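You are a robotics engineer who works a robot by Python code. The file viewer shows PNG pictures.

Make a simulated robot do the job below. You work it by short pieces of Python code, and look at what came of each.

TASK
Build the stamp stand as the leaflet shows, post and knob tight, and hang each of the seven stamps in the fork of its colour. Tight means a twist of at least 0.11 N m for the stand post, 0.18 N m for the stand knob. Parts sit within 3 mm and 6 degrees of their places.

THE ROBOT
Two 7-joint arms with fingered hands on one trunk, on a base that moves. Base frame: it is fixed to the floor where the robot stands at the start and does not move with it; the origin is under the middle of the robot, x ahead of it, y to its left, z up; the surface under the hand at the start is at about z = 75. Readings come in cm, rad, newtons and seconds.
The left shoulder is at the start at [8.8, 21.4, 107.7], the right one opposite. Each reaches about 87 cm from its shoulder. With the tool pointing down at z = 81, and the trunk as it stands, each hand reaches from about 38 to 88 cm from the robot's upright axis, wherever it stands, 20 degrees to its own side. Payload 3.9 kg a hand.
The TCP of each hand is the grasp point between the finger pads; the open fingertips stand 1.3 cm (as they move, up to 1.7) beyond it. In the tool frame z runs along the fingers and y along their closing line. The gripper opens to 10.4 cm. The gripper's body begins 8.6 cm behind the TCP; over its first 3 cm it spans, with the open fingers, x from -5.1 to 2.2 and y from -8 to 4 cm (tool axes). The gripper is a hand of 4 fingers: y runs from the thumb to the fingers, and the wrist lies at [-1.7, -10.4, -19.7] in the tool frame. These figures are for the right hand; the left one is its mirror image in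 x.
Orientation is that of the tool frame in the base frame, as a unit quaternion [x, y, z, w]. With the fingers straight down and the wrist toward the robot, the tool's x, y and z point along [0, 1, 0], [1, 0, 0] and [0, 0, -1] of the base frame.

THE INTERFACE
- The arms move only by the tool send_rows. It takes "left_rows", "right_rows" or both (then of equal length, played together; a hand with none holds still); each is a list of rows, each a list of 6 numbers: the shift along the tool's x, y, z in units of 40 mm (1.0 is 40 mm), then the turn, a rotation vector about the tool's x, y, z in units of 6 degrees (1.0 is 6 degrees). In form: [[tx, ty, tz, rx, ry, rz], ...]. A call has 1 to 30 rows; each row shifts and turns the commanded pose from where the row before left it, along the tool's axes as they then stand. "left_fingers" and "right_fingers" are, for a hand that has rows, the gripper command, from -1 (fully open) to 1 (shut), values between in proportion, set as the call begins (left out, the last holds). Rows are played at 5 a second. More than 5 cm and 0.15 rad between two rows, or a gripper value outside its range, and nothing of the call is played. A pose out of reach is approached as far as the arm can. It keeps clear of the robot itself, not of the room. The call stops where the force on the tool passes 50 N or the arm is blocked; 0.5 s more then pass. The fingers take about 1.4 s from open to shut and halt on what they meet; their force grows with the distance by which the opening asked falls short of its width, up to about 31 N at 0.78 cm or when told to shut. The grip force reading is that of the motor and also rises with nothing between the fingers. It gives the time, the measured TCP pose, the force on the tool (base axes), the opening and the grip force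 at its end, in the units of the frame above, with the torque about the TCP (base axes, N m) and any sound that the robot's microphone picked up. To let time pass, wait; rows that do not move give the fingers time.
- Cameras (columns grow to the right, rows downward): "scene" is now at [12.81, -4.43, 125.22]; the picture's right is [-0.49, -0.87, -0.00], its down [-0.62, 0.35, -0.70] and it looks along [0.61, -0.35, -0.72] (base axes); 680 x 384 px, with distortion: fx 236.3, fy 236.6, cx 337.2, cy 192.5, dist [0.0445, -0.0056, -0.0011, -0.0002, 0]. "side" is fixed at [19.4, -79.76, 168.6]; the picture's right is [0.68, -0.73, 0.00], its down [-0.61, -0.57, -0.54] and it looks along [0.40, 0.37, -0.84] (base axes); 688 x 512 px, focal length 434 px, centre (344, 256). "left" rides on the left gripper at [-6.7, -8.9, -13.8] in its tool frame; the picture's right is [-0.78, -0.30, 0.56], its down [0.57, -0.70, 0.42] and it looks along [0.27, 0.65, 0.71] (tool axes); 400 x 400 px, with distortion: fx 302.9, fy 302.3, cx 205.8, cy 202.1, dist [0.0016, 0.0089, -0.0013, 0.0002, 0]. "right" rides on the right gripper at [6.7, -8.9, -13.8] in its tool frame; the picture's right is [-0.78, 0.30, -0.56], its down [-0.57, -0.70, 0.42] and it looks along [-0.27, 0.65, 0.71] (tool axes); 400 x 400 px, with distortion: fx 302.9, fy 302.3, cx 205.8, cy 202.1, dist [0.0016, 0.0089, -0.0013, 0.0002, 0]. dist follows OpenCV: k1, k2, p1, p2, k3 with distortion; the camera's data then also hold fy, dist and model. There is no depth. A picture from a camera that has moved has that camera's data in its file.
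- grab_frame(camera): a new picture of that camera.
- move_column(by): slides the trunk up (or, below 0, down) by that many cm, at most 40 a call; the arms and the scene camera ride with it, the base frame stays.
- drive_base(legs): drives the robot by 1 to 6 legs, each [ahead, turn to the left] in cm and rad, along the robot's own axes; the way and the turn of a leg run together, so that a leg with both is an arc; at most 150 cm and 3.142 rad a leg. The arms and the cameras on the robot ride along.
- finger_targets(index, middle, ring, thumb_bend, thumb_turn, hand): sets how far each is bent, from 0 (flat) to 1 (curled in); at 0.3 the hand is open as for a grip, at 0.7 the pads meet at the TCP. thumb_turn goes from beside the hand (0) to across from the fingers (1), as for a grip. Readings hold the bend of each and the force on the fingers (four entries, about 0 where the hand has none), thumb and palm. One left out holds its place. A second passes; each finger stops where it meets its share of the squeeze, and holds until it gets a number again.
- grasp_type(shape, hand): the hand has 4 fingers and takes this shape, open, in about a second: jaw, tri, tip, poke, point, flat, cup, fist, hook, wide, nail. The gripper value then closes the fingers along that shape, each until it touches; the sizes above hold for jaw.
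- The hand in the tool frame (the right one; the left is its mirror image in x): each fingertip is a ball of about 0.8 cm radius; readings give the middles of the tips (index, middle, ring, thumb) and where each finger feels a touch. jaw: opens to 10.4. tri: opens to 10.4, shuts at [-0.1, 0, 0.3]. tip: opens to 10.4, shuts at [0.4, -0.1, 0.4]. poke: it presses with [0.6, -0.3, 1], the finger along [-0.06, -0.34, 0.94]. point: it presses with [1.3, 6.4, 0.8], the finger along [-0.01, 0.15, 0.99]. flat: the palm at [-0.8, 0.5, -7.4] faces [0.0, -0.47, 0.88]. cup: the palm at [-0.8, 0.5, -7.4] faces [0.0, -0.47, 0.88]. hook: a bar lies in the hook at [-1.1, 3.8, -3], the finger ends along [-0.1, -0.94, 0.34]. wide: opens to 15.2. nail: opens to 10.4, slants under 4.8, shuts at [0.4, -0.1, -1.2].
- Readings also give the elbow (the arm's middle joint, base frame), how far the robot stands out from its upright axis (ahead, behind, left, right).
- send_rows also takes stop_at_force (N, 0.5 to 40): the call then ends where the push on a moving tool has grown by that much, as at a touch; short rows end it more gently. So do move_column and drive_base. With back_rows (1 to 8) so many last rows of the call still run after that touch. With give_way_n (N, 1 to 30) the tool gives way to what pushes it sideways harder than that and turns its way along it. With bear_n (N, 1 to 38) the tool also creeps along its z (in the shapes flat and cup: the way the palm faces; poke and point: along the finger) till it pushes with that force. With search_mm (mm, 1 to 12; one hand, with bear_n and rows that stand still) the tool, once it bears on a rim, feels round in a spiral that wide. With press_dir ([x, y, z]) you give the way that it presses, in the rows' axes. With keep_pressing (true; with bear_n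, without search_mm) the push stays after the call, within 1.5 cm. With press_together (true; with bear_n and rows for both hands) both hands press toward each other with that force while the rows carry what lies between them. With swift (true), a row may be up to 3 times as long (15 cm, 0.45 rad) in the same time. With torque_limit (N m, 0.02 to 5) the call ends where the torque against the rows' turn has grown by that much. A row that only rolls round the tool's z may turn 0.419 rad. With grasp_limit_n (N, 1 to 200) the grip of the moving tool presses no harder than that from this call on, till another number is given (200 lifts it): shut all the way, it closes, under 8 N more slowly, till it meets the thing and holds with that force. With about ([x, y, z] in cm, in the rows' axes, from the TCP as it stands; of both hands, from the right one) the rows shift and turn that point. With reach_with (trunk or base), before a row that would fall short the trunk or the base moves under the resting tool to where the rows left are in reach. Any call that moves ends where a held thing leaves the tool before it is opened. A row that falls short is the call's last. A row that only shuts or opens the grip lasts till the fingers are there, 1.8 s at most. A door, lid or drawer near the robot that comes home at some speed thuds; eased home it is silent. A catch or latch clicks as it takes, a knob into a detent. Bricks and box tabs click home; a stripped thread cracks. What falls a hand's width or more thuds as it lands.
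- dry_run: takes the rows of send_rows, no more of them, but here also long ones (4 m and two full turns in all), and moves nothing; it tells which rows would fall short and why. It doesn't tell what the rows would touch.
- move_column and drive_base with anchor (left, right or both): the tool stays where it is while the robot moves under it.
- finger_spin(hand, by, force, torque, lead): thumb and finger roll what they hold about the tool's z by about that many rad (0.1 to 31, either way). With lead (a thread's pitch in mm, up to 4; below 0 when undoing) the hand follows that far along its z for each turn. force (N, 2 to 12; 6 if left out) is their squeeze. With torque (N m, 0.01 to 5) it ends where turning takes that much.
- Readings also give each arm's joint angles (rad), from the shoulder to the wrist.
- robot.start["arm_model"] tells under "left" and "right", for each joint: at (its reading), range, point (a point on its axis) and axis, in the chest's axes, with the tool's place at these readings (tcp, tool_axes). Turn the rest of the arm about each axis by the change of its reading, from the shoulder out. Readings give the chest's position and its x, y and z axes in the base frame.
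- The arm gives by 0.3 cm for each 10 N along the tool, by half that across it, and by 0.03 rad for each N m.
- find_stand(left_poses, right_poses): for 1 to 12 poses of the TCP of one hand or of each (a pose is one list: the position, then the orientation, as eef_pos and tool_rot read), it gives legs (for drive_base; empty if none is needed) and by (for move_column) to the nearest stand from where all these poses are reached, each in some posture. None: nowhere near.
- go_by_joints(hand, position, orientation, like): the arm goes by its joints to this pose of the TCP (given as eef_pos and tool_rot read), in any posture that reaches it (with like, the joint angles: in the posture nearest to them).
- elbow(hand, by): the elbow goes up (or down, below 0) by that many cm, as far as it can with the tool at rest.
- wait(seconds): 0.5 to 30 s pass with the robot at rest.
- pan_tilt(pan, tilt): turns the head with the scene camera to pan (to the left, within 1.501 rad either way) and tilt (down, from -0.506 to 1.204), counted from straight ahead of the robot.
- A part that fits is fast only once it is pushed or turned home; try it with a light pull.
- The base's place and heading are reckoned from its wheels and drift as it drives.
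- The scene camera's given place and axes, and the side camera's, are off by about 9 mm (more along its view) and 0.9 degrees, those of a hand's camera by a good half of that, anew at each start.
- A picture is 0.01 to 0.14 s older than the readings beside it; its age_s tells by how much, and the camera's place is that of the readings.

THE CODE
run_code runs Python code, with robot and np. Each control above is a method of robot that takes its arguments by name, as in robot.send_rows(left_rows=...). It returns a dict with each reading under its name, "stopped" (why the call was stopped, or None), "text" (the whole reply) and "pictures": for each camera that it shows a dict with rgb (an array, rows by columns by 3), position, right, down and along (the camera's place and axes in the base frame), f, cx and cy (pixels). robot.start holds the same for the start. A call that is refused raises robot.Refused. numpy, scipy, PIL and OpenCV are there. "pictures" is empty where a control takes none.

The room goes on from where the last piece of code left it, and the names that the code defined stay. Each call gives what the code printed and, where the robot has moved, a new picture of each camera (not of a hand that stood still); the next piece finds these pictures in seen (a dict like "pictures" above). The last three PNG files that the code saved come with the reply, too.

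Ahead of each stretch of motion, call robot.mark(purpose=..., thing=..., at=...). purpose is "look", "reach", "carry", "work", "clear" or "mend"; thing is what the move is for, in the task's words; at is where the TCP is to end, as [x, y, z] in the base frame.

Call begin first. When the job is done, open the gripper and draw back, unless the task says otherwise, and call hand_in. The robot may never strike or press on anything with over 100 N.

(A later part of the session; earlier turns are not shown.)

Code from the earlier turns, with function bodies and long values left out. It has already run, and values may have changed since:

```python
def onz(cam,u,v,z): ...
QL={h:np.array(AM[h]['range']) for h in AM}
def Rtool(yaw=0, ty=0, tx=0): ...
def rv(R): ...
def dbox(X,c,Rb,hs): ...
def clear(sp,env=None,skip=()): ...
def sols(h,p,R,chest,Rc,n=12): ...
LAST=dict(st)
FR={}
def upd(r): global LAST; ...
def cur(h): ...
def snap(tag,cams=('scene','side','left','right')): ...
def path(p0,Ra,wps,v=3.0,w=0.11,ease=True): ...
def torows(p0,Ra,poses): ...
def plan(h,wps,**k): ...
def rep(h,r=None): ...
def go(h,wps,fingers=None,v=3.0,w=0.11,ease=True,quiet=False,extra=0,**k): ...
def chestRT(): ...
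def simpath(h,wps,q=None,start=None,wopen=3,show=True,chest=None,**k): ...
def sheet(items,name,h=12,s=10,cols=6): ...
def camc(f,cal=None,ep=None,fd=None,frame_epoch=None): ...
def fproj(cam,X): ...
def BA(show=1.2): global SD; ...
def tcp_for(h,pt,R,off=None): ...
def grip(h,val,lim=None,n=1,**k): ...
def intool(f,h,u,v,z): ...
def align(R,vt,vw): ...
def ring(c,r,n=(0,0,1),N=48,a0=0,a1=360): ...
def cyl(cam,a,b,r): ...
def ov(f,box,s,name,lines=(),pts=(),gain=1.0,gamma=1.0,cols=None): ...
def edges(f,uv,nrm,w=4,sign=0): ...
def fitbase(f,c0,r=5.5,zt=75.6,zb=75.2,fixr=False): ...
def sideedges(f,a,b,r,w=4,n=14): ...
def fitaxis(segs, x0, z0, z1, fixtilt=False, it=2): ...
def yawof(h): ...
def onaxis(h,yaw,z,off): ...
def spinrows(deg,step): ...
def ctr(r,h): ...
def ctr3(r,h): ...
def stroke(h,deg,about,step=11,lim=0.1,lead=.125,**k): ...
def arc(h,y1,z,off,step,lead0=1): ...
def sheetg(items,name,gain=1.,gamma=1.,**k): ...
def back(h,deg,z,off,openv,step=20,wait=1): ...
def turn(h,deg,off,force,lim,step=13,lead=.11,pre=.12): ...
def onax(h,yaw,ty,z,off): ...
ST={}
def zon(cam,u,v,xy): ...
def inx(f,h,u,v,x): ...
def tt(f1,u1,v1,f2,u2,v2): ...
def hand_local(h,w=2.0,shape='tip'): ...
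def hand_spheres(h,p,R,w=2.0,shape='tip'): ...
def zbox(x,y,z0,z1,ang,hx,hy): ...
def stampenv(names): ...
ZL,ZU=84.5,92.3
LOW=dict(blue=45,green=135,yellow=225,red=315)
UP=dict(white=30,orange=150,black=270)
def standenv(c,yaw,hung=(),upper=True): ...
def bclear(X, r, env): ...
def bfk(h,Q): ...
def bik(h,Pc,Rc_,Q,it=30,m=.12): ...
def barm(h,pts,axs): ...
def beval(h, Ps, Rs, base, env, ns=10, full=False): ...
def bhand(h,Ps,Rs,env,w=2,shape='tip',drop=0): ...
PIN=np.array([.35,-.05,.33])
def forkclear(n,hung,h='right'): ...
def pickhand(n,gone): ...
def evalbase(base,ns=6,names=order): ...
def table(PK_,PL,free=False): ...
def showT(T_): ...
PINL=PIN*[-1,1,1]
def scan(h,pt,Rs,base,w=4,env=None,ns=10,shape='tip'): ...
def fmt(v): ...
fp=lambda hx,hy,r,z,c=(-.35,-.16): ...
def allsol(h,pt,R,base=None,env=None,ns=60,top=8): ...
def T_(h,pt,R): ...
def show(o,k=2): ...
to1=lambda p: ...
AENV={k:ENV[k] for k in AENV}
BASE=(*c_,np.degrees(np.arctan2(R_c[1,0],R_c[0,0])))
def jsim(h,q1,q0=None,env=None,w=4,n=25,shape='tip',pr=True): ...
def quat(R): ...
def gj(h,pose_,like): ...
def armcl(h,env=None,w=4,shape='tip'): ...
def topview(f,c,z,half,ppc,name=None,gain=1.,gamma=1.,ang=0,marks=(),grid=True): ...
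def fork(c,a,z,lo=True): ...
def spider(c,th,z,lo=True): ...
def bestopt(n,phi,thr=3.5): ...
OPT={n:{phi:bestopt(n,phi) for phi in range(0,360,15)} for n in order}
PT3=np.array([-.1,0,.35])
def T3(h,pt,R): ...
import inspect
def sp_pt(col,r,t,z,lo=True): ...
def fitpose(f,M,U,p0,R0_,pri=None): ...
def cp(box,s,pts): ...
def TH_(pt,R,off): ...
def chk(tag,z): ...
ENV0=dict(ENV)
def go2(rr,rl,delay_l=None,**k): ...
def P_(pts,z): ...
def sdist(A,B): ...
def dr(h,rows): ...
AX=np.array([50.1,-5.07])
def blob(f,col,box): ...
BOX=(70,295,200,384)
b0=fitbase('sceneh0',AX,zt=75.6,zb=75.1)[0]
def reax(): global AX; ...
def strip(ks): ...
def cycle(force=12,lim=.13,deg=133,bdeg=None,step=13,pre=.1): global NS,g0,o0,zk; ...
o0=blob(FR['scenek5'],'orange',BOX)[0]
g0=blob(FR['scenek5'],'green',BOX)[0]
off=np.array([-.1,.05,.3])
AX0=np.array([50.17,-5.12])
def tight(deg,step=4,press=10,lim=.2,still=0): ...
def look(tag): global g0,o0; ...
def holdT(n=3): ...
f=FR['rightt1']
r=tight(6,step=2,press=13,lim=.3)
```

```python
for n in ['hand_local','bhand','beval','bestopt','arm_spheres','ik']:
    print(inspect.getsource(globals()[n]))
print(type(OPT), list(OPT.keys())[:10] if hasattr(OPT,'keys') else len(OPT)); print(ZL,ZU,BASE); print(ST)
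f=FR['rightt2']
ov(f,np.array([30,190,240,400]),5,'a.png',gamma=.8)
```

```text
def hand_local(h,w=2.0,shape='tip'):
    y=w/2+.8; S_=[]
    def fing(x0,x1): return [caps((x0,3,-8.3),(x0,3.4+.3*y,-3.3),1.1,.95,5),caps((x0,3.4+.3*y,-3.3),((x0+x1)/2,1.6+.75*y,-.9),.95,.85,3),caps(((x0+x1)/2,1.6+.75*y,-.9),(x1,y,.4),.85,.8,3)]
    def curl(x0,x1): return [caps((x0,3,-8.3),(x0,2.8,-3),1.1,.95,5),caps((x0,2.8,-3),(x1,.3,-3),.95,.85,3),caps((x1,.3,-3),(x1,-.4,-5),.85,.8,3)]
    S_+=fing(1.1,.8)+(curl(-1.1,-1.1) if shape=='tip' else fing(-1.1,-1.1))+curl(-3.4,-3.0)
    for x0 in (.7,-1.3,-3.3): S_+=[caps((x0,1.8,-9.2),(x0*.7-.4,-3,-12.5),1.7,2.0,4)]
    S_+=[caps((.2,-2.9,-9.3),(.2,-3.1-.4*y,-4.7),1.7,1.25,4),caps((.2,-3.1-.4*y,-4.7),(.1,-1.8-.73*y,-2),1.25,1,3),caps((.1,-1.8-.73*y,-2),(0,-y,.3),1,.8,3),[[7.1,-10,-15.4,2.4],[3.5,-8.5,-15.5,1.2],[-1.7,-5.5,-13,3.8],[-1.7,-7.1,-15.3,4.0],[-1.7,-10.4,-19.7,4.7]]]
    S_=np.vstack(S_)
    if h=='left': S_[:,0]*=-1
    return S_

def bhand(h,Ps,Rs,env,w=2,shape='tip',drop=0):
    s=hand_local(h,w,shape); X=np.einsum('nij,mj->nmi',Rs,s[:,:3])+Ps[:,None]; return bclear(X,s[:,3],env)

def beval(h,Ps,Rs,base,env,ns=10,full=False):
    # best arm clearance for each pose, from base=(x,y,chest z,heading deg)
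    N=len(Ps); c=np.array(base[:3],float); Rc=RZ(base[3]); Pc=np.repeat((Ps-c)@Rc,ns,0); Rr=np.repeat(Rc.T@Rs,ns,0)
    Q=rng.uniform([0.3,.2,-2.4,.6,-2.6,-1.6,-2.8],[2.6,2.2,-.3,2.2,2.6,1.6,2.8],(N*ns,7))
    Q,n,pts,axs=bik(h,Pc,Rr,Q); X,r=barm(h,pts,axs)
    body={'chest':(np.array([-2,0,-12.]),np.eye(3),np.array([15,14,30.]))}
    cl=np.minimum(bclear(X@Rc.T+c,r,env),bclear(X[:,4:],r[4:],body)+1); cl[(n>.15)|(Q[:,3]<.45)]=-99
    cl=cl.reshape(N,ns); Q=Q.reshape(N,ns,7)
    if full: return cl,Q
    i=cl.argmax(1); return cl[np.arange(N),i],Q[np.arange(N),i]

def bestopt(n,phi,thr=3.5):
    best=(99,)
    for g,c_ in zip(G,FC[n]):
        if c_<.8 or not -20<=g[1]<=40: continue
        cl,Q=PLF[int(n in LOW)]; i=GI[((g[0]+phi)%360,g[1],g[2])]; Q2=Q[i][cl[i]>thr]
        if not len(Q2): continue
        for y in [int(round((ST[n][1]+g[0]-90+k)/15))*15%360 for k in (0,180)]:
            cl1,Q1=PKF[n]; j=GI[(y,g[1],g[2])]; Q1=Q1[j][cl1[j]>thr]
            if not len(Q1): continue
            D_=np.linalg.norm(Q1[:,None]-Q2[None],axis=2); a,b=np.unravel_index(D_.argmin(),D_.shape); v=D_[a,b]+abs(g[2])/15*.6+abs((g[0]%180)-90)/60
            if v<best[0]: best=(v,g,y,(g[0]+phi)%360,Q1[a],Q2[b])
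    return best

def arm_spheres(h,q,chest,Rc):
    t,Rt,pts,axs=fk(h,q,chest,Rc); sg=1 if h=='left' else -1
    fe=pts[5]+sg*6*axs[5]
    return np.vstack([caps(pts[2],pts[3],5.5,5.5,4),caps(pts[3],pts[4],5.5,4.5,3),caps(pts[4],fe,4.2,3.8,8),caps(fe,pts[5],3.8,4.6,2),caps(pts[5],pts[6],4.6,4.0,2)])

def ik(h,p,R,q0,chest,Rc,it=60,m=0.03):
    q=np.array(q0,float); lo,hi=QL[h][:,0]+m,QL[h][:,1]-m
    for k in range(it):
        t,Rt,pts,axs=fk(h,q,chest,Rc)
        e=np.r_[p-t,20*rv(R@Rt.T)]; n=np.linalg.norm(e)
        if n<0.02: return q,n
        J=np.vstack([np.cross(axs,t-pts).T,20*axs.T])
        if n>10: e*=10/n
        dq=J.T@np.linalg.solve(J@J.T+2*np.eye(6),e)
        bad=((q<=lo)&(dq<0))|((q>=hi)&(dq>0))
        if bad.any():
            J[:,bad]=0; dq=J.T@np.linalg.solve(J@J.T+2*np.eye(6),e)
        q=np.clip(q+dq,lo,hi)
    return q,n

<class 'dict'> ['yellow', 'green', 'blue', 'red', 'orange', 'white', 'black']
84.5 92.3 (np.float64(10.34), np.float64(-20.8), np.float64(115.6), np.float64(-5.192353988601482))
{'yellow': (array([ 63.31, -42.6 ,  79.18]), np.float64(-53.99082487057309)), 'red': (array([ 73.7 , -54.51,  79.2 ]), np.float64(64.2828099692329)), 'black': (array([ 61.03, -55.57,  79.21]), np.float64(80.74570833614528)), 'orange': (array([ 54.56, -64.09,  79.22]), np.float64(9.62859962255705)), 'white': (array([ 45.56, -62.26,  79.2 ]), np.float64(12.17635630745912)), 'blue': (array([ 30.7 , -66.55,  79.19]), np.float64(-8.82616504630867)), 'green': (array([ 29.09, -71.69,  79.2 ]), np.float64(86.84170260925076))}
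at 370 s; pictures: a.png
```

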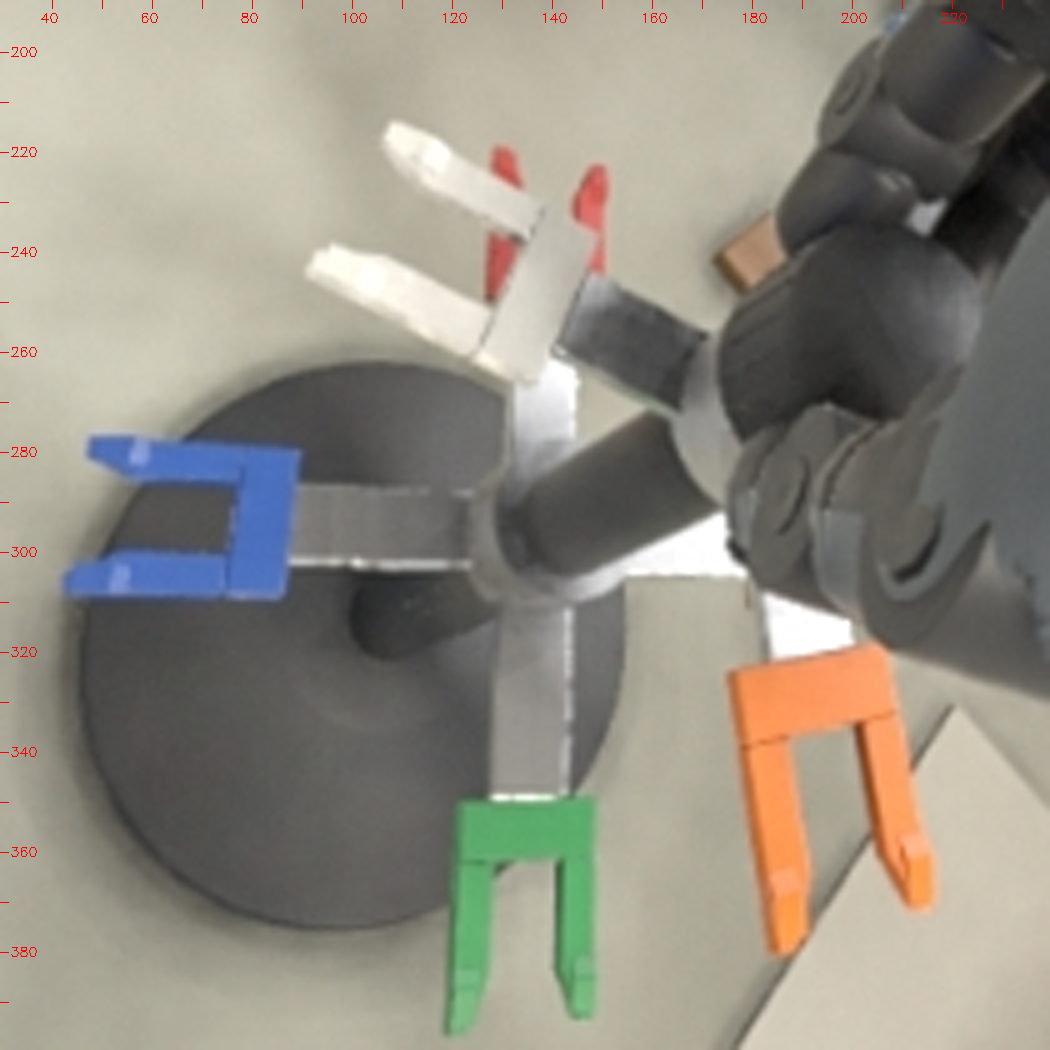

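```python
cr=camc(f)
def P_(pts,z,box=(30,190),s=5,cam=None): return np.array([onz(cam or cr,u,v,z) for u,v in cp(box,s,pts)])
def ang(v): return np.degrees(np.arctan2(v[1],v[0]))%360
b=P_([(299,452),(287,598),(90,447),(66,585)],84.65); g=P_([(460,800),(594,797),(456,1030),(585,1015)],84.65)
print('blue',ang(b[2:].mean(0)-b[:2].mean(0))-45,'green',ang(g[2:].mean(0)-g[:2].mean(0))-135,'both',ang(b.mean(0)-g.mean(0))+360*0-0)
wh=P_([(596,232),(537,383),(390,130),(312,262)],92.4); og=P_([(728,672),(885,645),(790,950),(920,905)],92.4)
print('white',ang(wh[2:].mean(0)-wh[:2].mean(0))-30,'orange',ang(og[2:].mean(0)-og[:2].mean(0))-150,'both',ang(wh.mean(0)-og.mean(0)))
for n in OPT:
    print(n)
    print(OPT[n] if not isinstance(OPT[n],dict) else '\n'.join('   %s %s'%(k,(round(float(v[0]),1),)+tuple(v[1:])) for k,v in OPT[n].items() if v[0]<99 and k%30==0))
```

```text
te 78.08422354383673 orange 77.7789534104167 both 77.2076725790186
yellow
   60 (2.7, (15, 40, 15), 45, 75, array([ 1.35,  0.81, -1.77,  1.  ,  2.73, -1.19, -0.74]), array([ 1.6 ,  0.07, -1.66,  0.85,  2.64, -1.2 , -0.51]))
green
   150 (5.2, (120, 40, 15), 300, 270, array([ 1.09,  2.31, -2.33,  1.91, -2.4 , -0.49, -1.34]), array([ 1.7 , -0.22, -1.6 ,  1.47, -2.04,  1.85,  0.52]))
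   180 (5.1, (105, 40, 0), 285, 285, array([ 0.81,  2.17, -2.45,  2.12, -1.23, -0.9 , -2.28]), array([ 1.86, -0.28, -1.69,  1.44, -1.91,  1.84,  0.41]))
   300 (4.2, (135, 40, 15), 315, 75, array([ 0.99,  2.24, -2.44,  2.06,  0.86,  0.61,  1.36]), array([ 1.74, -0.01, -2.45,  0.81,  0.38,  1.2 ,  2.12]))
   330 (4.2, (105, 40, 15), 285, 75, array([ 1.11,  2.36, -2.45,  1.99, -1.94, -0.43, -1.67]), array([ 1.85, -0.17, -2.37,  0.62, -2.74, -1.28, -0.81]))
blue
   30 (3.8, (60, 40, 0), 315, 90, array([ 1.04,  2.24, -2.45,  2.01, -1.93, -0.67, -2.02]), array([ 1.75, -0.18, -2.3 ,  0.5 , -2.74, -1.35, -0.98]))
   60 (5.6, (15, 40, 15), 270, 75, array([ 0.84,  2.2 , -2.44,  2.27, -1.13, -0.78, -2.28]), array([ 1.86, -0.18, -2.39,  0.62, -2.72, -1.29, -0.81]))
   150 (3.3, (120, 40, 15), 195, 270, array([ 1.56,  1.48, -2.45,  2.31, -2.22,  1.46,  1.11]), array([ 1.7 , -0.22, -1.6 ,  1.47, -2.04,  1.85,  0.52]))
   240 (6.1, (30, 40, 15), 285, 270, array([ 0.99,  2.29, -2.45,  2.14, -1.58, -0.54, -2.05]), array([ 2.1 , -0.28, -1.75,  1.45, -1.64,  1.54,  0.6 ]))
   270 (7.1, (0, 40, 15), 255, 270, array([ 0.79,  2.11, -2.45,  2.39, -0.81, -1.01, -2.35]), array([ 2.1 , -0.28, -1.75,  1.45, -1.64,  1.54,  0.6 ]))
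red
   0 (3.0, (105, 20, 0), 255, 105, array([ 1.69,  0.61, -2.32,  1.08, -1.55,  1.15, -0.45]), array([ 1.63,  0.05, -2.  ,  0.8 , -0.2 ,  1.11,  1.84]))
   30 (3.8, (105, 10, 0), 255, 135, array([ 1.64,  0.64, -2.22,  1.34,  1.55, -1.27,  2.82]), array([ 1.74, -0.23, -2.33,  0.53,  0.12,  1.37,  1.34]))
   150 (2.9, (120, 40, 15), 270, 270, array([ 1.77,  0.83, -2.42,  1.53, -2.29,  0.67,  0.15]), array([ 2.1 , -0.28, -1.75,  1.45, -1.64,  1.54,  0.6 ]))
   180 (1.5, (105, 20, 0), 255, 285, array([ 1.6 ,  0.68, -2.12,  1.09, -1.73,  1.25, -0.45]), array([ 1.97, -0.21, -1.71,  1.36, -1.57,  1.68,  0.08]))
   210 (1.4, (75, 40, 0), 225, 285, array([ 1.44,  0.46, -1.96,  0.77, -1.86,  1.57,  0.06]), array([ 1.85, -0.28, -1.69,  1.44, -1.91,  1.84,  0.41]))
   330 (3.6, (105, 40, 15), 255, 75, array([ 1.79,  0.7 , -2.44,  1.44, -2.02,  0.81,  0.21]), array([ 1.85, -0.17, -2.37,  0.62, -2.74, -1.28, -0.81]))
orange
   0 (1.8, (255, -10, 0), 180, 255, array([ 1.57,  1.05, -2.45,  1.09, -0.66,  1.49, -0.3 ]), array([ 2.09, -0.27, -2.07,  0.68, -0.62,  1.89, -0.4 ]))
   30 (1.9, (255, -10, 0), 180, 285, array([ 1.57,  1.05, -2.45,  1.09, -0.66,  1.49, -0.3 ]), array([ 2.21, -0.23, -1.97,  0.87, -0.88,  1.76, -0.75]))
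   60 (2.0, (255, -10, 0), 180, 315, array([ 1.28,  1.16, -1.87,  1.05, -1.04,  1.66, -0.17]), array([ 2.  , -0.09, -1.59,  1.13, -1.54,  1.79, -0.98]))
   90 (2.0, (75, -10, 0), 180, 165, array([ 1.28,  1.16, -1.87,  1.05, -1.04,  1.66, -0.17]), array([ 1.64,  0.23, -1.58,  1.14, -0.71,  1.35,  1.14]))
   120 (1.8, (75, -10, 0), 180, 195, array([ 1.57,  1.05, -2.45,  1.09, -0.66,  1.49, -0.3 ]), array([ 1.98, -0.  , -2.06,  0.94, -0.22,  1.57,  0.48]))
   150 (1.8, (75, -10, 0), 180, 225, array([ 1.57,  1.05, -2.45,  1.09, -0.66,  1.49, -0.3 ]), array([ 2.01, -0.19, -2.1 ,  0.7 , -0.38,  1.83,  0.04]))
   180 (1.7, (75, 20, 0), 180, 255, array([ 1.73,  0.87, -2.38,  1.53,  2.16, -1.38, -2.55]), array([ 2.19, -0.25, -1.67,  1.26,  2.11, -1.78, -2.69]))
   210 (1.7, (75, 40, 0), 180, 285, array([ 1.53,  0.8 , -2.28,  1.14, -1.27,  1.62,  0.6 ]), array([ 2.05, -0.14, -1.62,  1.41, -1.8 ,  1.79,  0.23]))
   240 (1.8, (75, 40, 0), 180, 315, array([ 1.53,  0.8 , -2.28,  1.14, -1.27,  1.62,  0.6 ]), array([ 2.25,  0.06, -1.73,  1.8 , -1.93,  1.37,  0.12]))
   270 (2.0, (255, -10, 0), 180, 165, array([ 1.28,  1.16, -1.87,  1.05, -1.04,  1.66, -0.17]), array([ 1.64,  0.23, -1.58,  1.14, -0.71,  1.35,  1.14]))
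   300 (1.8, (255, -10, 0), 180, 195, array([ 1.57,  1.05, -2.45,  1.09, -0.66,  1.49, -0.3 ]), array([ 1.98, -0.  , -2.06,  0.94, -0.22,  1.57,  0.48]))
   330 (1.8, (255, -10, 0), 180, 225, array([ 1.57,  1.05, -2.45,  1.09, -0.66,  1.49, -0.3 ]), array([ 2.01, -0.19, -2.1 ,  0.7 , -0.38,  1.83,  0.04]))
white
   0 (1.9, (90, 10, 0), 15, 90, array([ 1.46,  2.  , -2.45,  2.09,  0.1 ,  0.16,  1.35]), array([ 2.12,  0.4 , -2.16,  1.69,  0.2 ,  0.47,  1.81]))
   30 (2.2, (90, 10, 0), 15, 120, array([ 1.46,  2.  , -2.45,  2.09,  0.1 ,  0.16,  1.35]), array([ 1.96,  0.27, -2.03,  1.31, -0.1 ,  0.96,  1.64]))
   60 (2.7, (75, 0, 0), 0, 135, array([ 1.44,  2.04, -2.45,  2.22, -0.27, -0.25,  1.79]), array([ 2.  ,  0.28, -2.04,  1.36, -0.1 ,  0.96,  1.35]))
   90 (3.2, (90, 10, 0), 15, 180, array([ 1.46,  2.  , -2.45,  2.09,  0.1 ,  0.16,  1.35]), array([ 2.04, -0.23, -2.3 ,  0.68, -0.01,  1.72,  0.81]))
   120 (3.7, (105, 10, 0), 30, 225, array([ 1.43,  1.94, -2.09,  2.09,  2.41, -0.39, -0.93]), array([ 2.05, -0.28, -1.63,  0.91,  2.35, -1.89, -2.49]))
   150 (3.4, (105, 20, 0), 30, 255, array([ 1.34,  1.84, -2.  ,  1.89,  2.74, -0.6 , -1.12]), array([ 2.19, -0.25, -1.67,  1.26,  2.11, -1.78, -2.69]))
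   180 (3.4, (105, 20, 0), 30, 285, array([ 1.45,  1.82, -2.44,  1.81,  0.01,  0.6 ,  1.43]), array([ 2.41, -0.15, -1.89,  1.29, -1.11,  1.46, -0.18]))
   210 (3.5, (105, 20, 0), 30, 315, array([ 1.45,  1.82, -2.44,  1.81,  0.01,  0.6 ,  1.43]), array([ 2.4 ,  0.04, -1.83,  1.6 , -1.45,  1.22, -0.37]))
   240 (3.2, (90, 10, 0), 15, 330, array([ 1.46,  2.  , -2.45,  2.09,  0.1 ,  0.16,  1.35]), array([ 2.16,  0.17, -1.72,  1.99,  1.39, -1.37,  2.77]))
   270 (2.7, (90, 10, 0), 15, 0, array([ 1.46,  2.  , -2.45,  2.09,  0.1 ,  0.16,  1.35]), array([ 2.08,  0.36, -1.81,  2.15,  1.02, -1.11,  2.43]))
   300 (2.1, (90, 10, 0), 15, 30, array([ 1.46,  2.  , -2.45,  2.09,  0.1 ,  0.16,  1.35]), array([ 2.12,  0.49, -1.97,  2.16,  0.79, -0.63,  2.09]))
   330 (2.0, (90, 10, 0), 15, 60, array([ 1.46,  2.  , -2.45,  2.09,  0.1 ,  0.16,  1.35]), array([ 2.09,  0.53, -1.99,  2.06,  1.05, -0.24,  1.35]))
black
   0 (1.4, (90, 10, 0), 75, 90, array([ 1.54,  1.12, -2.45,  1.25,  0.07,  0.98,  1.16]), array([ 2.12,  0.4 , -2.16,  1.69,  0.2 ,  0.47,  1.81]))
   30 (1.1, (90, 30, 0), 75, 120, array([ 1.  ,  0.84, -1.41,  0.5 , -0.72,  1.64,  1.59]), array([ 1.5 ,  0.  , -1.45,  0.7 , -0.78,  1.58,  2.03]))
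   60 (1.2, (270, 0, 0), 255, 330, array([ 1.32,  1.03, -1.63,  1.45, -1.91,  1.63, -0.65]), array([ 1.8 ,  0.07, -1.4 ,  1.46, -1.95,  1.78, -0.99]))
   90 (1.2, (270, 0, 0), 255, 0, array([ 1.69,  0.9 , -2.2 ,  1.43, -1.55,  1.34, -0.6 ]), array([ 2.05,  0.24, -1.62,  1.68, -1.82,  1.27, -1.27]))
   120 (1.5, (270, -20, 0), 255, 30, array([ 1.28,  0.87, -1.58,  1.09, -1.79,  1.81, -1.04]), array([ 1.86,  0.2 , -1.46,  1.68, -2.08,  1.42, -1.91]))
   150 (1.7, (90, -20, 0), 255, 240, array([ 1.7 ,  0.69, -2.43,  1.09, -1.11,  1.44, -1.08]), array([ 2.1 , -0.28, -2.4 ,  0.65, -0.09,  1.89, -0.4 ]))
   180 (1.5, (90, -10, 0), 255, 270, array([ 1.7 ,  0.82, -2.28,  1.27, -1.35,  1.38, -0.84]), array([ 2.07, -0.25, -1.91,  0.74, -0.9 ,  1.89, -0.55]))
   210 (1.2, (270, -10, 0), 75, 120, array([ 1.61,  1.35, -2.13,  1.68,  2.74, -0.55, -1.7 ]), array([ 2.13,  0.42, -1.82,  1.77,  2.73, -0.48, -1.21]))
   240 (1.2, (90, 0, 0), 255, 330, array([ 1.32,  1.03, -1.63,  1.45, -1.91,  1.63, -0.65]), array([ 1.8 ,  0.07, -1.4 ,  1.46, -1.95,  1.78, -0.99]))
   270 (1.2, (90, 0, 0), 255, 0, array([ 1.69,  0.9 , -2.2 ,  1.43, -1.55,  1.34, -0.6 ]), array([ 2.05,  0.24, -1.62,  1.68, -1.82,  1.27, -1.27]))
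   300 (1.5, (90, -20, 0), 255, 30, array([ 1.28,  0.87, -1.58,  1.09, -1.79,  1.81, -1.04]), array([ 1.86,  0.2 , -1.46,  1.68, -2.08,  1.42, -1.91]))
   330 (1.7, (270, -20, 0), 255, 240, array([ 1.7 ,  0.69, -2.43,  1.09, -1.11,  1.44, -1.08]), array([ 2.1 , -0.28, -2.4 ,  0.65, -0.09,  1.89, -0.4 ]))
at 370 s; pictures: none, as the robot has not moved
```

```python
print('blue',ang(b[2:].mean(0)-b[:2].mean(0))-45,'green',ang(g[2:].mean(0)-g[:2].mean(0))-135,'both',ang(b.mean(0)-g.mean(0)))
ZL,ZU=84.65,92.4
G2=[(a,ty,tx) for a in range(0,360,15) for ty in range(-60,61,10) for tx in (-30,-15,0,15)]
RG=np.array([Rtool(*g_) for g_ in G2])
def fc(h,n,shape='tip',hung=(),lift=.3):
    lo=n in LOW; az=(LOW if lo else UP)[n]; z=(ZL if lo else ZU)+.9+lift; rs=5.2 if lo else 4.2
    e=standenv(np.zeros(2),-az,hung); e.pop('f'+n); e.pop('a'+n); e['knob']=zbox(0,0,ZU-.4,95.35,0,1.35,1.35); e['table']=zbox(0,0,70,75,0,99,99)
    pin=(PIN if shape=='tip' else PT3)*([1,1,1] if h=='right' else [-1,1,1])
    out=np.full(len(G2),99.)
    for r_,w_ in ((rs,1.7),(rs,3.0),(rs+1.5,1.7),(rs+3,1.7)):
        out=np.minimum(out,bhand(h,np.array([r_,0,z])-RG@pin,RG,e,w_,shape))
    return out
FC2={(h,n):fc(h,n,hung=[m for m in LOW if m!=n]) for h in ('right','left') for n in list(LOW)+list(UP)}
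def tab(v,tx):
    A=v.reshape(24,13,4)[:,:,[-30,-15,0,15].index(tx)]
    print('tx',tx,' a:',' '.join('%3d'%a for a in range(0,360,15)))
    for j,ty in enumerate(range(-60,61,10)): print('  ty %3d  '%ty,' '.join(('%3.1f'%x if x>.3 else '  .') for x in A[:,j]))
for n in ('yellow','green','blue','red'):
    print(n); tab(FC2['right',n],0)
```

```text
blue 84.01096241718332 green 84.00664872852846 both 83.69408873857753
yellow
tx 0  a:   0  15  30  45  60  75  90 105 120 135 150 165 180 195 210 225 240 255 270 285 300 315 330 345
  ty -60     .   .   .   .   .   .   .   .   .   .   .   .   .   . 0.8 1.4 2.0 2.7 3.2 3.0 2.4 1.7 0.9   .
  ty -50     .   .   .   .   .   .   .   .   .   .   .   .   .   . 0.5 1.0 1.4 2.0 2.6 2.5 2.0 1.5 1.0 0.5
  ty -40     .   .   .   .   .   .   .   .   .   .   .   .   .   . 0.4 0.5 0.9 1.3 1.8 2.0 1.5 0.8   .   .
  ty -30     .   .   .   .   .   .   .   .   .   .   .   .   .   .   .   . 0.3 0.8 1.3 1.2 0.4   .   .   .
  ty -20     .   .   .   .   .   .   .   .   .   .   .   .   .   .   .   .   .   . 0.5   .   .   .   .   .
  ty -10     .   .   .   .   .   .   .   .   .   .   .   .   .   .   .   .   .   .   .   .   .   .   .   .
  ty   0     .   .   .   .   .   .   .   .   .   .   .   .   .   .   .   .   .   .   .   .   .   .   .   .
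  ty  10     .   .   .   . 0.9 0.5   .   .   .   .   .   .   .   .   .   .   .   .   .   .   .   .   .   .
  ty  20     .   .   . 0.7 1.6 1.6 0.7   .   .   .   .   .   .   .   .   .   .   .   .   .   .   .   .   .
  ty  30     .   .   . 1.2 2.3 2.4 1.7 0.9   .   .   .   .   .   .   .   .   .   .   .   .   .   .   .   .
  ty  40     .   . 0.7 2.0 2.8 3.2 2.5 1.8 1.2 0.5   .   .   .   .   .   .   .   .   .   .   .   .   .   .
  ty  50     . 0.7 1.6 2.2 2.8 3.4 3.2 2.7 2.1 1.6 0.9   .   .   .   .   .   .   .   .   .   .   .   .   .
  ty  60   0.5 0.8 1.5 2.2 2.7 3.3 3.3 2.8 2.2 1.7 1.3 0.6   .   .   .   .   .   .   .   .   .   .   .   .
green
tx 0  a:   0  15  30  45  60  75  90 105 120 135 150 165 180 195 210 225 240 255 270 285 300 315 330 345
  ty -60     .   .   .   .   .   .   .   .   .   .   .   .   . 0.4 1.4 1.3 1.3 1.1 1.0 0.9 0.8 0.6 0.4   .
  ty -50     .   .   .   .   .   .   .   .   .   .   .   .   . 0.4 0.7 0.7 0.6 0.4   .   .   .   .   .   .
  ty -40     .   .   .   .   .   .   .   .   .   .   .   .   .   .   .   .   .   .   .   .   .   .   .   .
  ty -30     .   .   .   .   .   .   .   .   .   .   .   .   .   .   .   .   .   .   .   .   .   .   .   .
  ty -20     .   .   .   .   .   .   .   .   .   .   .   .   .   .   .   .   .   .   .   .   .   .   .   .
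  ty -10     .   .   .   .   .   .   .   .   .   .   .   .   .   .   .   .   .   .   .   .   .   .   .   .
  ty   0     .   .   . 0.4   .   .   .   .   .   .   .   .   .   .   .   .   .   .   .   .   .   .   .   .
  ty  10     .   . 0.7 1.3 0.9   .   .   .   .   .   .   .   .   .   .   .   .   .   .   .   .   .   .   .
  ty  20     . 0.6 1.5 1.9 1.6 1.1 0.5   . 0.3   .   .   .   .   .   .   .   .   .   .   .   .   .   .   .
  ty  30     . 0.9 1.7 2.3 2.4 2.0 1.5 1.0 0.8 0.8 0.4   .   .   .   .   .   .   .   .   .   .   .   .   .
  ty  40     . 1.1 1.6 2.2 2.8 2.8 2.3 1.9 1.6 1.5 1.0 0.3   .   .   .   .   .   .   .   .   .   .   .   .
  ty  50   0.4 1.1 1.6 2.2 2.8 3.4 3.1 2.7 2.2 1.7 1.2 0.4   .   .   .   .   .   .   .   .   .   .   .   .
  ty  60   0.5 0.8 1.5 2.2 2.7 3.3 3.3 2.8 2.2 1.7 1.3 0.6   .   .   .   .   .   .   .   .   .   .   .   .
blue
tx 0  a:   0  15  30  45  60  75  90 105 120 135 150 165 180 195 210 225 240 255 270 285 300 315 330 345
  ty -60   0.3   .   .   .   .   .   .   .   .   .   .   .   .   .   . 0.3   . 0.4 0.6 0.8 0.9 1.0 1.1 1.0
  ty -50     .   .   .   .   .   .   .   .   .   .   .   .   .   .   .   .   .   .   . 0.4 0.5 0.6 0.6 0.7
  ty -40     .   .   .   .   .   .   .   .   .   .   .   .   .   .   .   .   .   .   .   .   .   .   .   .
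  ty -30     .   .   .   .   .   .   .   .   .   .   .   .   .   .   .   .   .   .   .   .   .   .   .   .
  ty -20     .   .   .   .   .   .   .   .   .   .   .   .   .   .   .   .   .   .   .   .   .   .   .   .
  ty -10     .   .   .   .   .   .   .   .   .   .   .   .   .   .   .   .   .   .   .   .   .   .   .   .
  ty   0     .   .   .   .   .   .   .   .   .   .   .   .   .   .   .   .   .   .   .   .   .   .   .   .
  ty  10     .   .   .   .   .   .   . 0.6 1.1 1.1   .   .   .   .   .   .   .   .   .   .   .   .   .   .
  ty  20     .   .   .   .   . 0.5 1.0 1.6 1.9 1.4 0.6   .   .   .   .   .   .   .   .   .   .   .   .   .
  ty  30     . 0.4 0.8 1.0 1.1 1.4 2.0 2.5 2.1 1.6 0.8   .   .   .   .   .   .   .   .   .   .   .   .   .
  ty  40     . 1.1 1.6 1.8 2.0 2.5 2.9 2.7 2.1 1.6 1.0 0.3   .   .   .   .   .   .   .   .   .   .   .   .
  ty  50   0.4 1.1 1.6 2.2 2.8 3.3 3.2 2.8 2.2 1.7 1.2 0.4   .   .   .   .   .   .   .   .   .   .   .   .
  ty  60   0.5 0.8 1.5 2.2 2.7 3.3 3.3 2.8 2.2 1.7 1.3 0.6   .   .   .   .   .   .   .   .   .   .   .   .
red
tx 0  a:   0  15  30  45  60  75  90 105 120 135 150 165 180 195 210 225 240 255 270 285 300 315 330 345
  ty -60   0.3   .   .   .   .   .   .   .   .   .   .   .   .   .   .   .   . 0.5 0.9 1.6 2.3 1.9 1.5 1.0
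  ty -50     .   .   .   .   .   .   .   .   .   .   .   .   .   .   .   .   .   . 0.4 0.8 1.5 1.8 1.4 0.4
  ty -40     .   .   .   .   .   .   .   .   .   .   .   .   .   .   .   .   .   .   . 0.4 0.8 1.4 0.5   .
  ty -30     .   .   .   .   .   .   .   .   .   .   .   .   .   .   .   .   .   .   .   .   . 0.9   .   .
  ty -20     .   .   .   .   .   .   .   .   .   .   .   .   .   .   .   .   .   .   .   .   .   .   .   .
  ty -10     .   .   .   .   .   .   .   .   .   .   .   .   .   .   .   .   .   .   .   .   .   .   .   .
  ty   0     .   .   .   .   .   .   .   .   .   .   .   .   .   .   .   .   .   .   .   .   .   .   .   .
  ty  10     .   .   .   .   .   .   . 1.1 0.6   .   .   .   .   .   .   .   .   .   .   .   .   .   .   .
  ty  20     .   .   .   .   . 0.4 1.3 2.2 1.3 0.5   .   .   .   .   .   .   .   .   .   .   .   .   .   .
  ty  30     .   .   .   . 0.7 1.5 2.3 2.7 2.0 1.1   .   .   .   .   .   .   .   .   .   .   .   .   .   .
  ty  40     .   .   . 1.1 1.8 2.4 3.1 2.7 2.1 1.6 0.7   .   .   .   .   .   .   .   .   .   .   .   .   .
  ty  50     . 0.8 1.4 2.2 2.7 3.3 3.2 2.8 2.2 1.7 1.2   .   .   .   .   .   .   .   .   .   .   .   .   .
  ty  60   0.5 0.8 1.5 2.2 2.7 3.3 3.3 2.8 2.2 1.7 1.3 0.6   .   .   .   .   .   .   .   .   .   .   .   .
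at 370 s; pictures: none, as the robot has not moved
```

```python
import time as _t
AX=np.array([49.7,-4.75])
print(QL['right'])
print(ENV0.keys(), ENV0['leaf'], AENV['wall'])
ST['yellow']=(np.array([63.5,-43.0,79.2]),-50.)
f=FR['rightk11']; 
t0=_t.time(); cl,Q=beval('right',np.tile([60,-20,90.],(200,1)),np.tile(Rtool(0),(200,1,1)),BASE,AENV,10); print(_t.time()-t0)
ov(FR['rightg0'],np.array([80,325,160,395]),10,'a.png')
ov(FR['rightk11'],np.array([200,45,320,140]),8,'b.png')
ov(FR['rightc1'],np.array([0,0,200,260]),4,'c.png')
```

```text
[[-1.15  2.97]
 [-0.4   2.57]
 [-2.57  2.57]
 [ 0.03  2.51]
 [-2.86  2.86]
 [-2.01  2.01]
 [-3.    3.  ]]
dict_keys(['leaf', 'wall', 'lwall', 'sill', 'table', 'bluebox', 'redbox', 'tray', 'stick', 'stickb', 'rack']) (array([ 44.23, -37.32,  88.35]), array([[-0.1 , -0.49,  0.87],
       [-1.  ,  0.05, -0.09],
       [-0.  , -0.87, -0.49]]), array([21.2 , 15.2 ,  0.35])) (array([ 95.64, -39.66, 100.  ]), array([[ 0.99,  0.14,  0.  ],
       [-0.14,  0.99,  0.  ],
       [ 0.  ,  0.  ,  1.  ]]), array([ 10., 200., 100.]))
1.087031602859497
at 370 s; pictures: a.png, b.png, c.png
```

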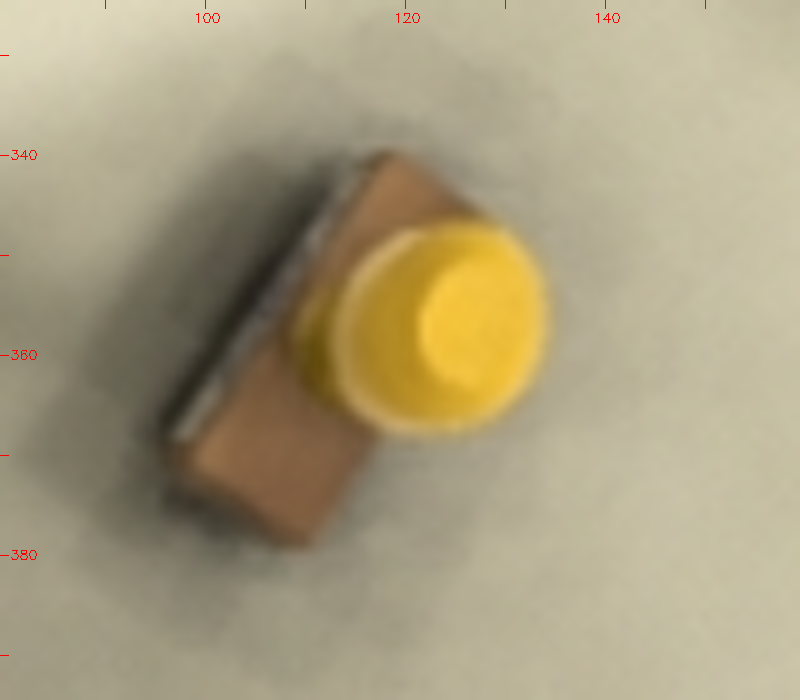

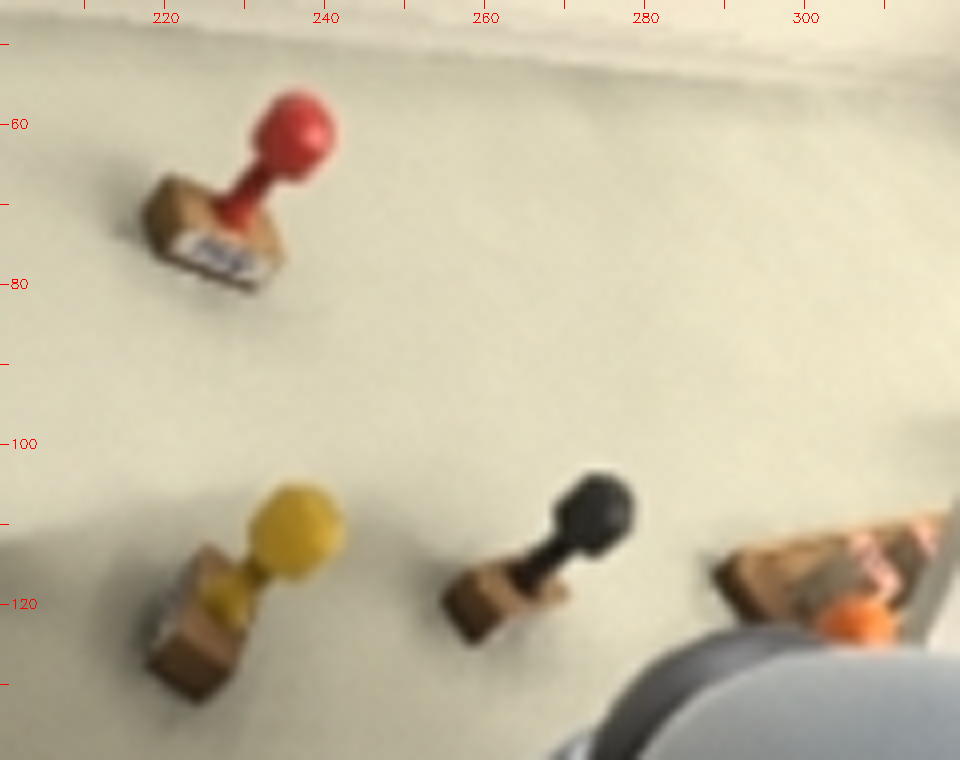

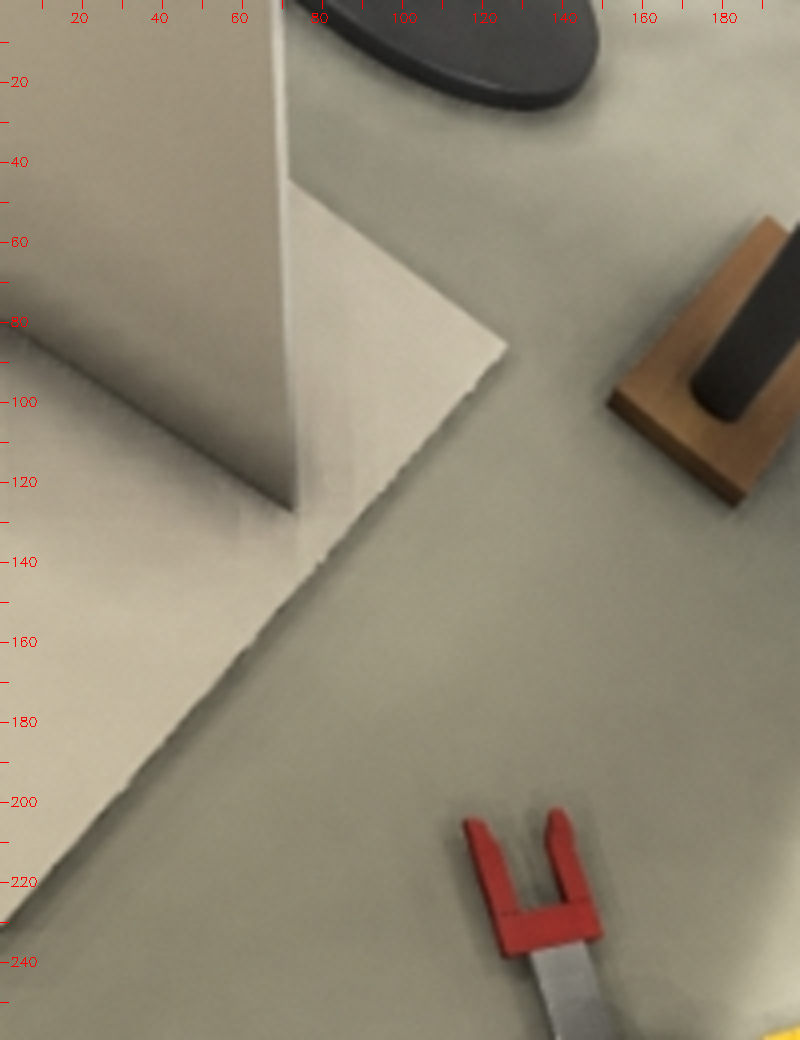

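```python
cg=camc(FR['rightg0'])
c3=P_([(385,150),(175,462),(305,548)],76.4,(80,325),10,cg); print(c3,ang(c3[0]-c3[1])%180-180,np.linalg.norm(c3[0]-c3[1]),np.linalg.norm(c3[2]-c3[1]),(c3[0]+c3[2])/2, P_([(473,322)],80.1,(80,325),10,cg))
ST['yellow']=(np.r_[((c3[0]+c3[2])/2)[:2],79.2],ang(c3[0]-c3[1])%180-180)
E0={k:ENV0[k] for k in ('leaf','wall','lwall','sill','table','bluebox','redbox','tray','stick','stickb')}
BASE=(10.38,-20.8,115.8,-5.2)
def solve(h,Pp,Rs,base,env,ns=8):
    pin=PIN if h=='right' else PINL
    Ps=Pp-Rs@pin
    hc=bhand(h,Ps,Rs,env,3.2)
    cl=np.full((len(Ps),ns),-99.); Q=np.zeros((len(Ps),ns,7)); ok=hc>1.0
    if ok.any():
        c_,q_=beval(h,Ps[ok],Rs[ok],base,{k:v for k,v in env.items() if k in AENV},ns,full=True); c_[q_[...,1]<-.08]=-99; cl[ok]=c_; Q[ok]=q_
    return hc,cl,Q
def pickopts(h,n,base,thr=1.2,txs=(0,),tymax=50):
    idx=[i for i,g_ in enumerate(G2) if FC2[h,n][i]>=thr and g_[2] in txs and abs(g_[1])<=tymax]
    opts=[(i,(ST[n][1]+G2[i][0]-90+k)%360) for i in idx for k in (0,180)]
    Rs=np.array([Rtool(y,*G2[i][1:]) for i,y in opts])
    env={**E0,**stampenv([m for m in ST if m!=n])}
    hc,cl,Q=solve(h,np.tile(np.r_[ST[n][0][:2],79.05],(len(opts),1)),Rs,base,env)
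    return [(G2[i],y,FC2[h,n][i],hc[k],cl[k],Q[k]) for k,(i,y) in enumerate(opts) if cl[k].max()>2.5]
t0=_t.time(); PK={}
for n in LOW:
    PK['right',n]=pickopts('right',n,BASE)
    print(n)
    for g_,y,f_,hc,cl,Q in PK['right',n]: print('  ',g_,'pick yaw %.0f'%y,'fc %.1f hc %.1f arm %.1f'%(f_,hc,cl.max()),Q[cl.argmax()])
print(_t.time()-t0)
```

```text
[[ 65.24 -44.1   76.4 ]
 [ 63.45 -40.8   76.4 ]
 [ 61.93 -41.73  76.4 ]] -61.52867457143037 3.7569670509610438 1.7857520105829745 [ 63.58 -42.91  76.4 ] [[ 63.56 -43.01  80.1 ]]
blue
   (135, 20, 0) pick yaw 216 fc 1.4 hc 1.3 arm 4.9 [-0.39  1.54 -0.22  2.27 -2.29  1.79  0.1 ]
   (135, 30, 0) pick yaw 216 fc 1.6 hc 1.5 arm 6.9 [-0.67  0.26 -0.19  2.31 -0.63 -1.89  2.58]
   (135, 40, 0) pick yaw 216 fc 1.6 hc 1.6 arm 5.2 [ 0.18  1.56 -0.97  2.35 -2.54  1.89  0.57]
   (135, 50, 0) pick yaw 216 fc 1.7 hc 1.7 arm 3.4 [ 1.38  1.18 -2.39  2.23 -2.27  1.69  1.22]
green
   (30, 20, 0) pick yaw 207 fc 1.5 hc 1.0 arm 5.8 [ 0.58  1.88 -1.34  2.18 -2.03  1.46  0.25]
   (90, 40, 0) pick yaw 267 fc 2.3 hc 1.1 arm 16.6 [ 0.75  2.05 -2.44  2.28 -0.81 -1.14 -2.39]
   (105, 40, 0) pick yaw 282 fc 1.9 hc 1.7 arm 17.7 [ 0.79  2.12 -2.45  2.14 -1.14 -0.96 -2.3 ]
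   (105, 50, 0) pick yaw 282 fc 2.7 hc 1.7 arm 16.9 [ 0.64  1.96 -2.38  2.04 -1.19 -1.2  -2.08]
   (120, 40, 0) pick yaw 297 fc 1.6 hc 2.2 arm 18.1 [ 0.86  2.16 -2.43  1.99 -1.51 -0.83 -2.13]
   (120, 50, 0) pick yaw 297 fc 2.2 hc 2.2 arm 17.2 [ 0.7   1.99 -2.38  1.89 -1.51 -1.1  -1.95]
   (135, 40, 0) pick yaw 312 fc 1.5 hc 2.8 arm 17.7 [-1.03  2.17 -0.68  1.85 -1.46 -1.11 -1.95]
   (135, 50, 0) pick yaw 312 fc 1.7 hc 2.4 arm 16.6 [ 0.85  1.99 -2.45  1.74 -1.83 -1.06 -1.8 ]
yellow
   (60, 20, 0) pick yaw 88 fc 1.6 hc 3.2 arm 4.5 [ 1.52  0.71 -2.45  0.96  0.11  1.22  1.29]
   (255, -40, 0) pick yaw 283 fc 1.3 hc 2.9 arm 3.2 [ 1.41  0.31 -1.8   0.62 -1.75  1.89 -1.58]
   (270, -50, 0) pick yaw 298 fc 2.6 hc 2.9 arm 4.7 [ 1.57  0.11 -2.45  0.57 -1.25  1.72 -1.85]
   (270, -40, 0) pick yaw 298 fc 1.8 hc 2.9 arm 6.0 [ 1.71  0.22 -2.45  0.87 -1.21  1.53 -1.63]
   (285, -50, 0) pick yaw 133 fc 2.5 hc 2.9 arm 4.8 [ 1.63  0.92 -2.39  1.31 -2.67 -1.04  2.88]
   (285, -50, 0) pick yaw 313 fc 2.5 hc 2.9 arm 6.0 [ 1.69  0.16 -2.42  0.87 -1.39  1.56 -1.82]
   (285, -40, 0) pick yaw 313 fc 2.0 hc 2.9 arm 4.8 [ 1.47  0.47 -1.81  1.1  -1.99  1.73 -1.68]
   (285, -30, 0) pick yaw 133 fc 1.2 hc 3.0 arm 5.1 [ 1.42  1.06 -1.82  1.45  2.74 -0.98 -2.56]
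   (285, -30, 0) pick yaw 313 fc 1.2 hc 3.0 arm 5.7 [ 1.86  0.35 -2.43  1.26 -1.4   1.23 -1.48]
   (300, -50, 0) pick yaw 148 fc 2.0 hc 2.9 arm 6.5 [ 1.6   0.77 -2.43  1.09 -2.74 -1.3   2.84]
   (300, -50, 0) pick yaw 328 fc 2.0 hc 2.9 arm 5.1 [ 1.78  0.19 -2.41  1.11 -1.53  1.42 -1.78]
   (300, -40, 0) pick yaw 328 fc 1.5 hc 2.9 arm 3.7 [ 1.45  0.56 -1.76  1.32 -2.18  1.68 -1.75]
   (315, -50, 0) pick yaw 343 fc 1.5 hc 2.9 arm 2.9 [ 1.8   0.28 -2.32  1.34 -1.82  1.36 -1.74]
red
   (30, 50, 0) pick yaw 4 fc 1.4 hc 2.4 arm 6.4 [ 0.92  0.96 -1.64  0.78  0.18  0.86  2.18]
   (75, 30, 0) pick yaw 229 fc 1.5 hc 3.1 arm 3.8 [ 1.62  0.45 -2.3   1.21  1.64 -1.36 -2.88]
   (75, 50, 0) pick yaw 229 fc 3.3 hc 2.4 arm 3.9 [ 1.49  0.4  -2.15  0.85 -1.87  1.49  0.27]
   (90, 20, 0) pick yaw 244 fc 1.3 hc 3.2 arm 2.6 [ 1.41  0.66 -1.78  0.94 -1.91  1.48 -0.42]
   (90, 40, 0) pick yaw 244 fc 3.1 hc 3.0 arm 7.1 [ 1.7   0.45 -2.45  1.1  -1.65  1.17  0.12]
   (90, 50, 0) pick yaw 244 fc 3.2 hc 2.0 arm 4.7 [ 1.62  0.46 -2.33  1.14 -1.92  1.28  0.35]
   (105, 20, 0) pick yaw 259 fc 2.2 hc 3.2 arm 4.6 [ 1.66  0.66 -2.25  1.12 -1.66  1.14 -0.46]
   (105, 30, 0) pick yaw 259 fc 2.7 hc 3.1 arm 7.6 [ 1.7   0.63 -2.34  1.24 -1.8   1.07 -0.16]
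   (105, 40, 0) pick yaw 259 fc 2.7 hc 3.0 arm 3.8 [ 1.47  0.79 -1.95  1.36 -2.28  1.29 -0.  ]
   (120, 20, 0) pick yaw 274 fc 1.3 hc 3.2 arm 6.6 [ 1.77  0.66 -2.45  1.26 -1.69  0.88 -0.52]
   (120, 40, 0) pick yaw 274 fc 2.1 hc 3.0 arm 3.1 [ 1.55  0.87 -2.09  1.5  -2.41  1.08 -0.02]
   (300, -50, 0) pick yaw 94 fc 1.5 hc 2.4 arm 6.0 [ 0.45  0.94 -0.65  1.13 -0.88  0.79  0.51]
   (315, -50, 0) pick yaw 109 fc 1.8 hc 2.9 arm 6.3 [ 1.13  1.1  -1.93  1.09  0.29  0.91 -0.16]
   (315, -40, 0) pick yaw 109 fc 1.4 hc 2.9 arm 6.4 [ 0.95  1.02 -1.46  0.89 -0.31  1.03  0.3 ]
   (330, -50, 0) pick yaw 124 fc 1.4 hc 2.9 arm 4.3 [ 0.98  0.85 -1.58  0.54 -0.14  1.37 -0.07]
0.4138672351837158
at 370 s; pictures: none, as the robot has not moved
```

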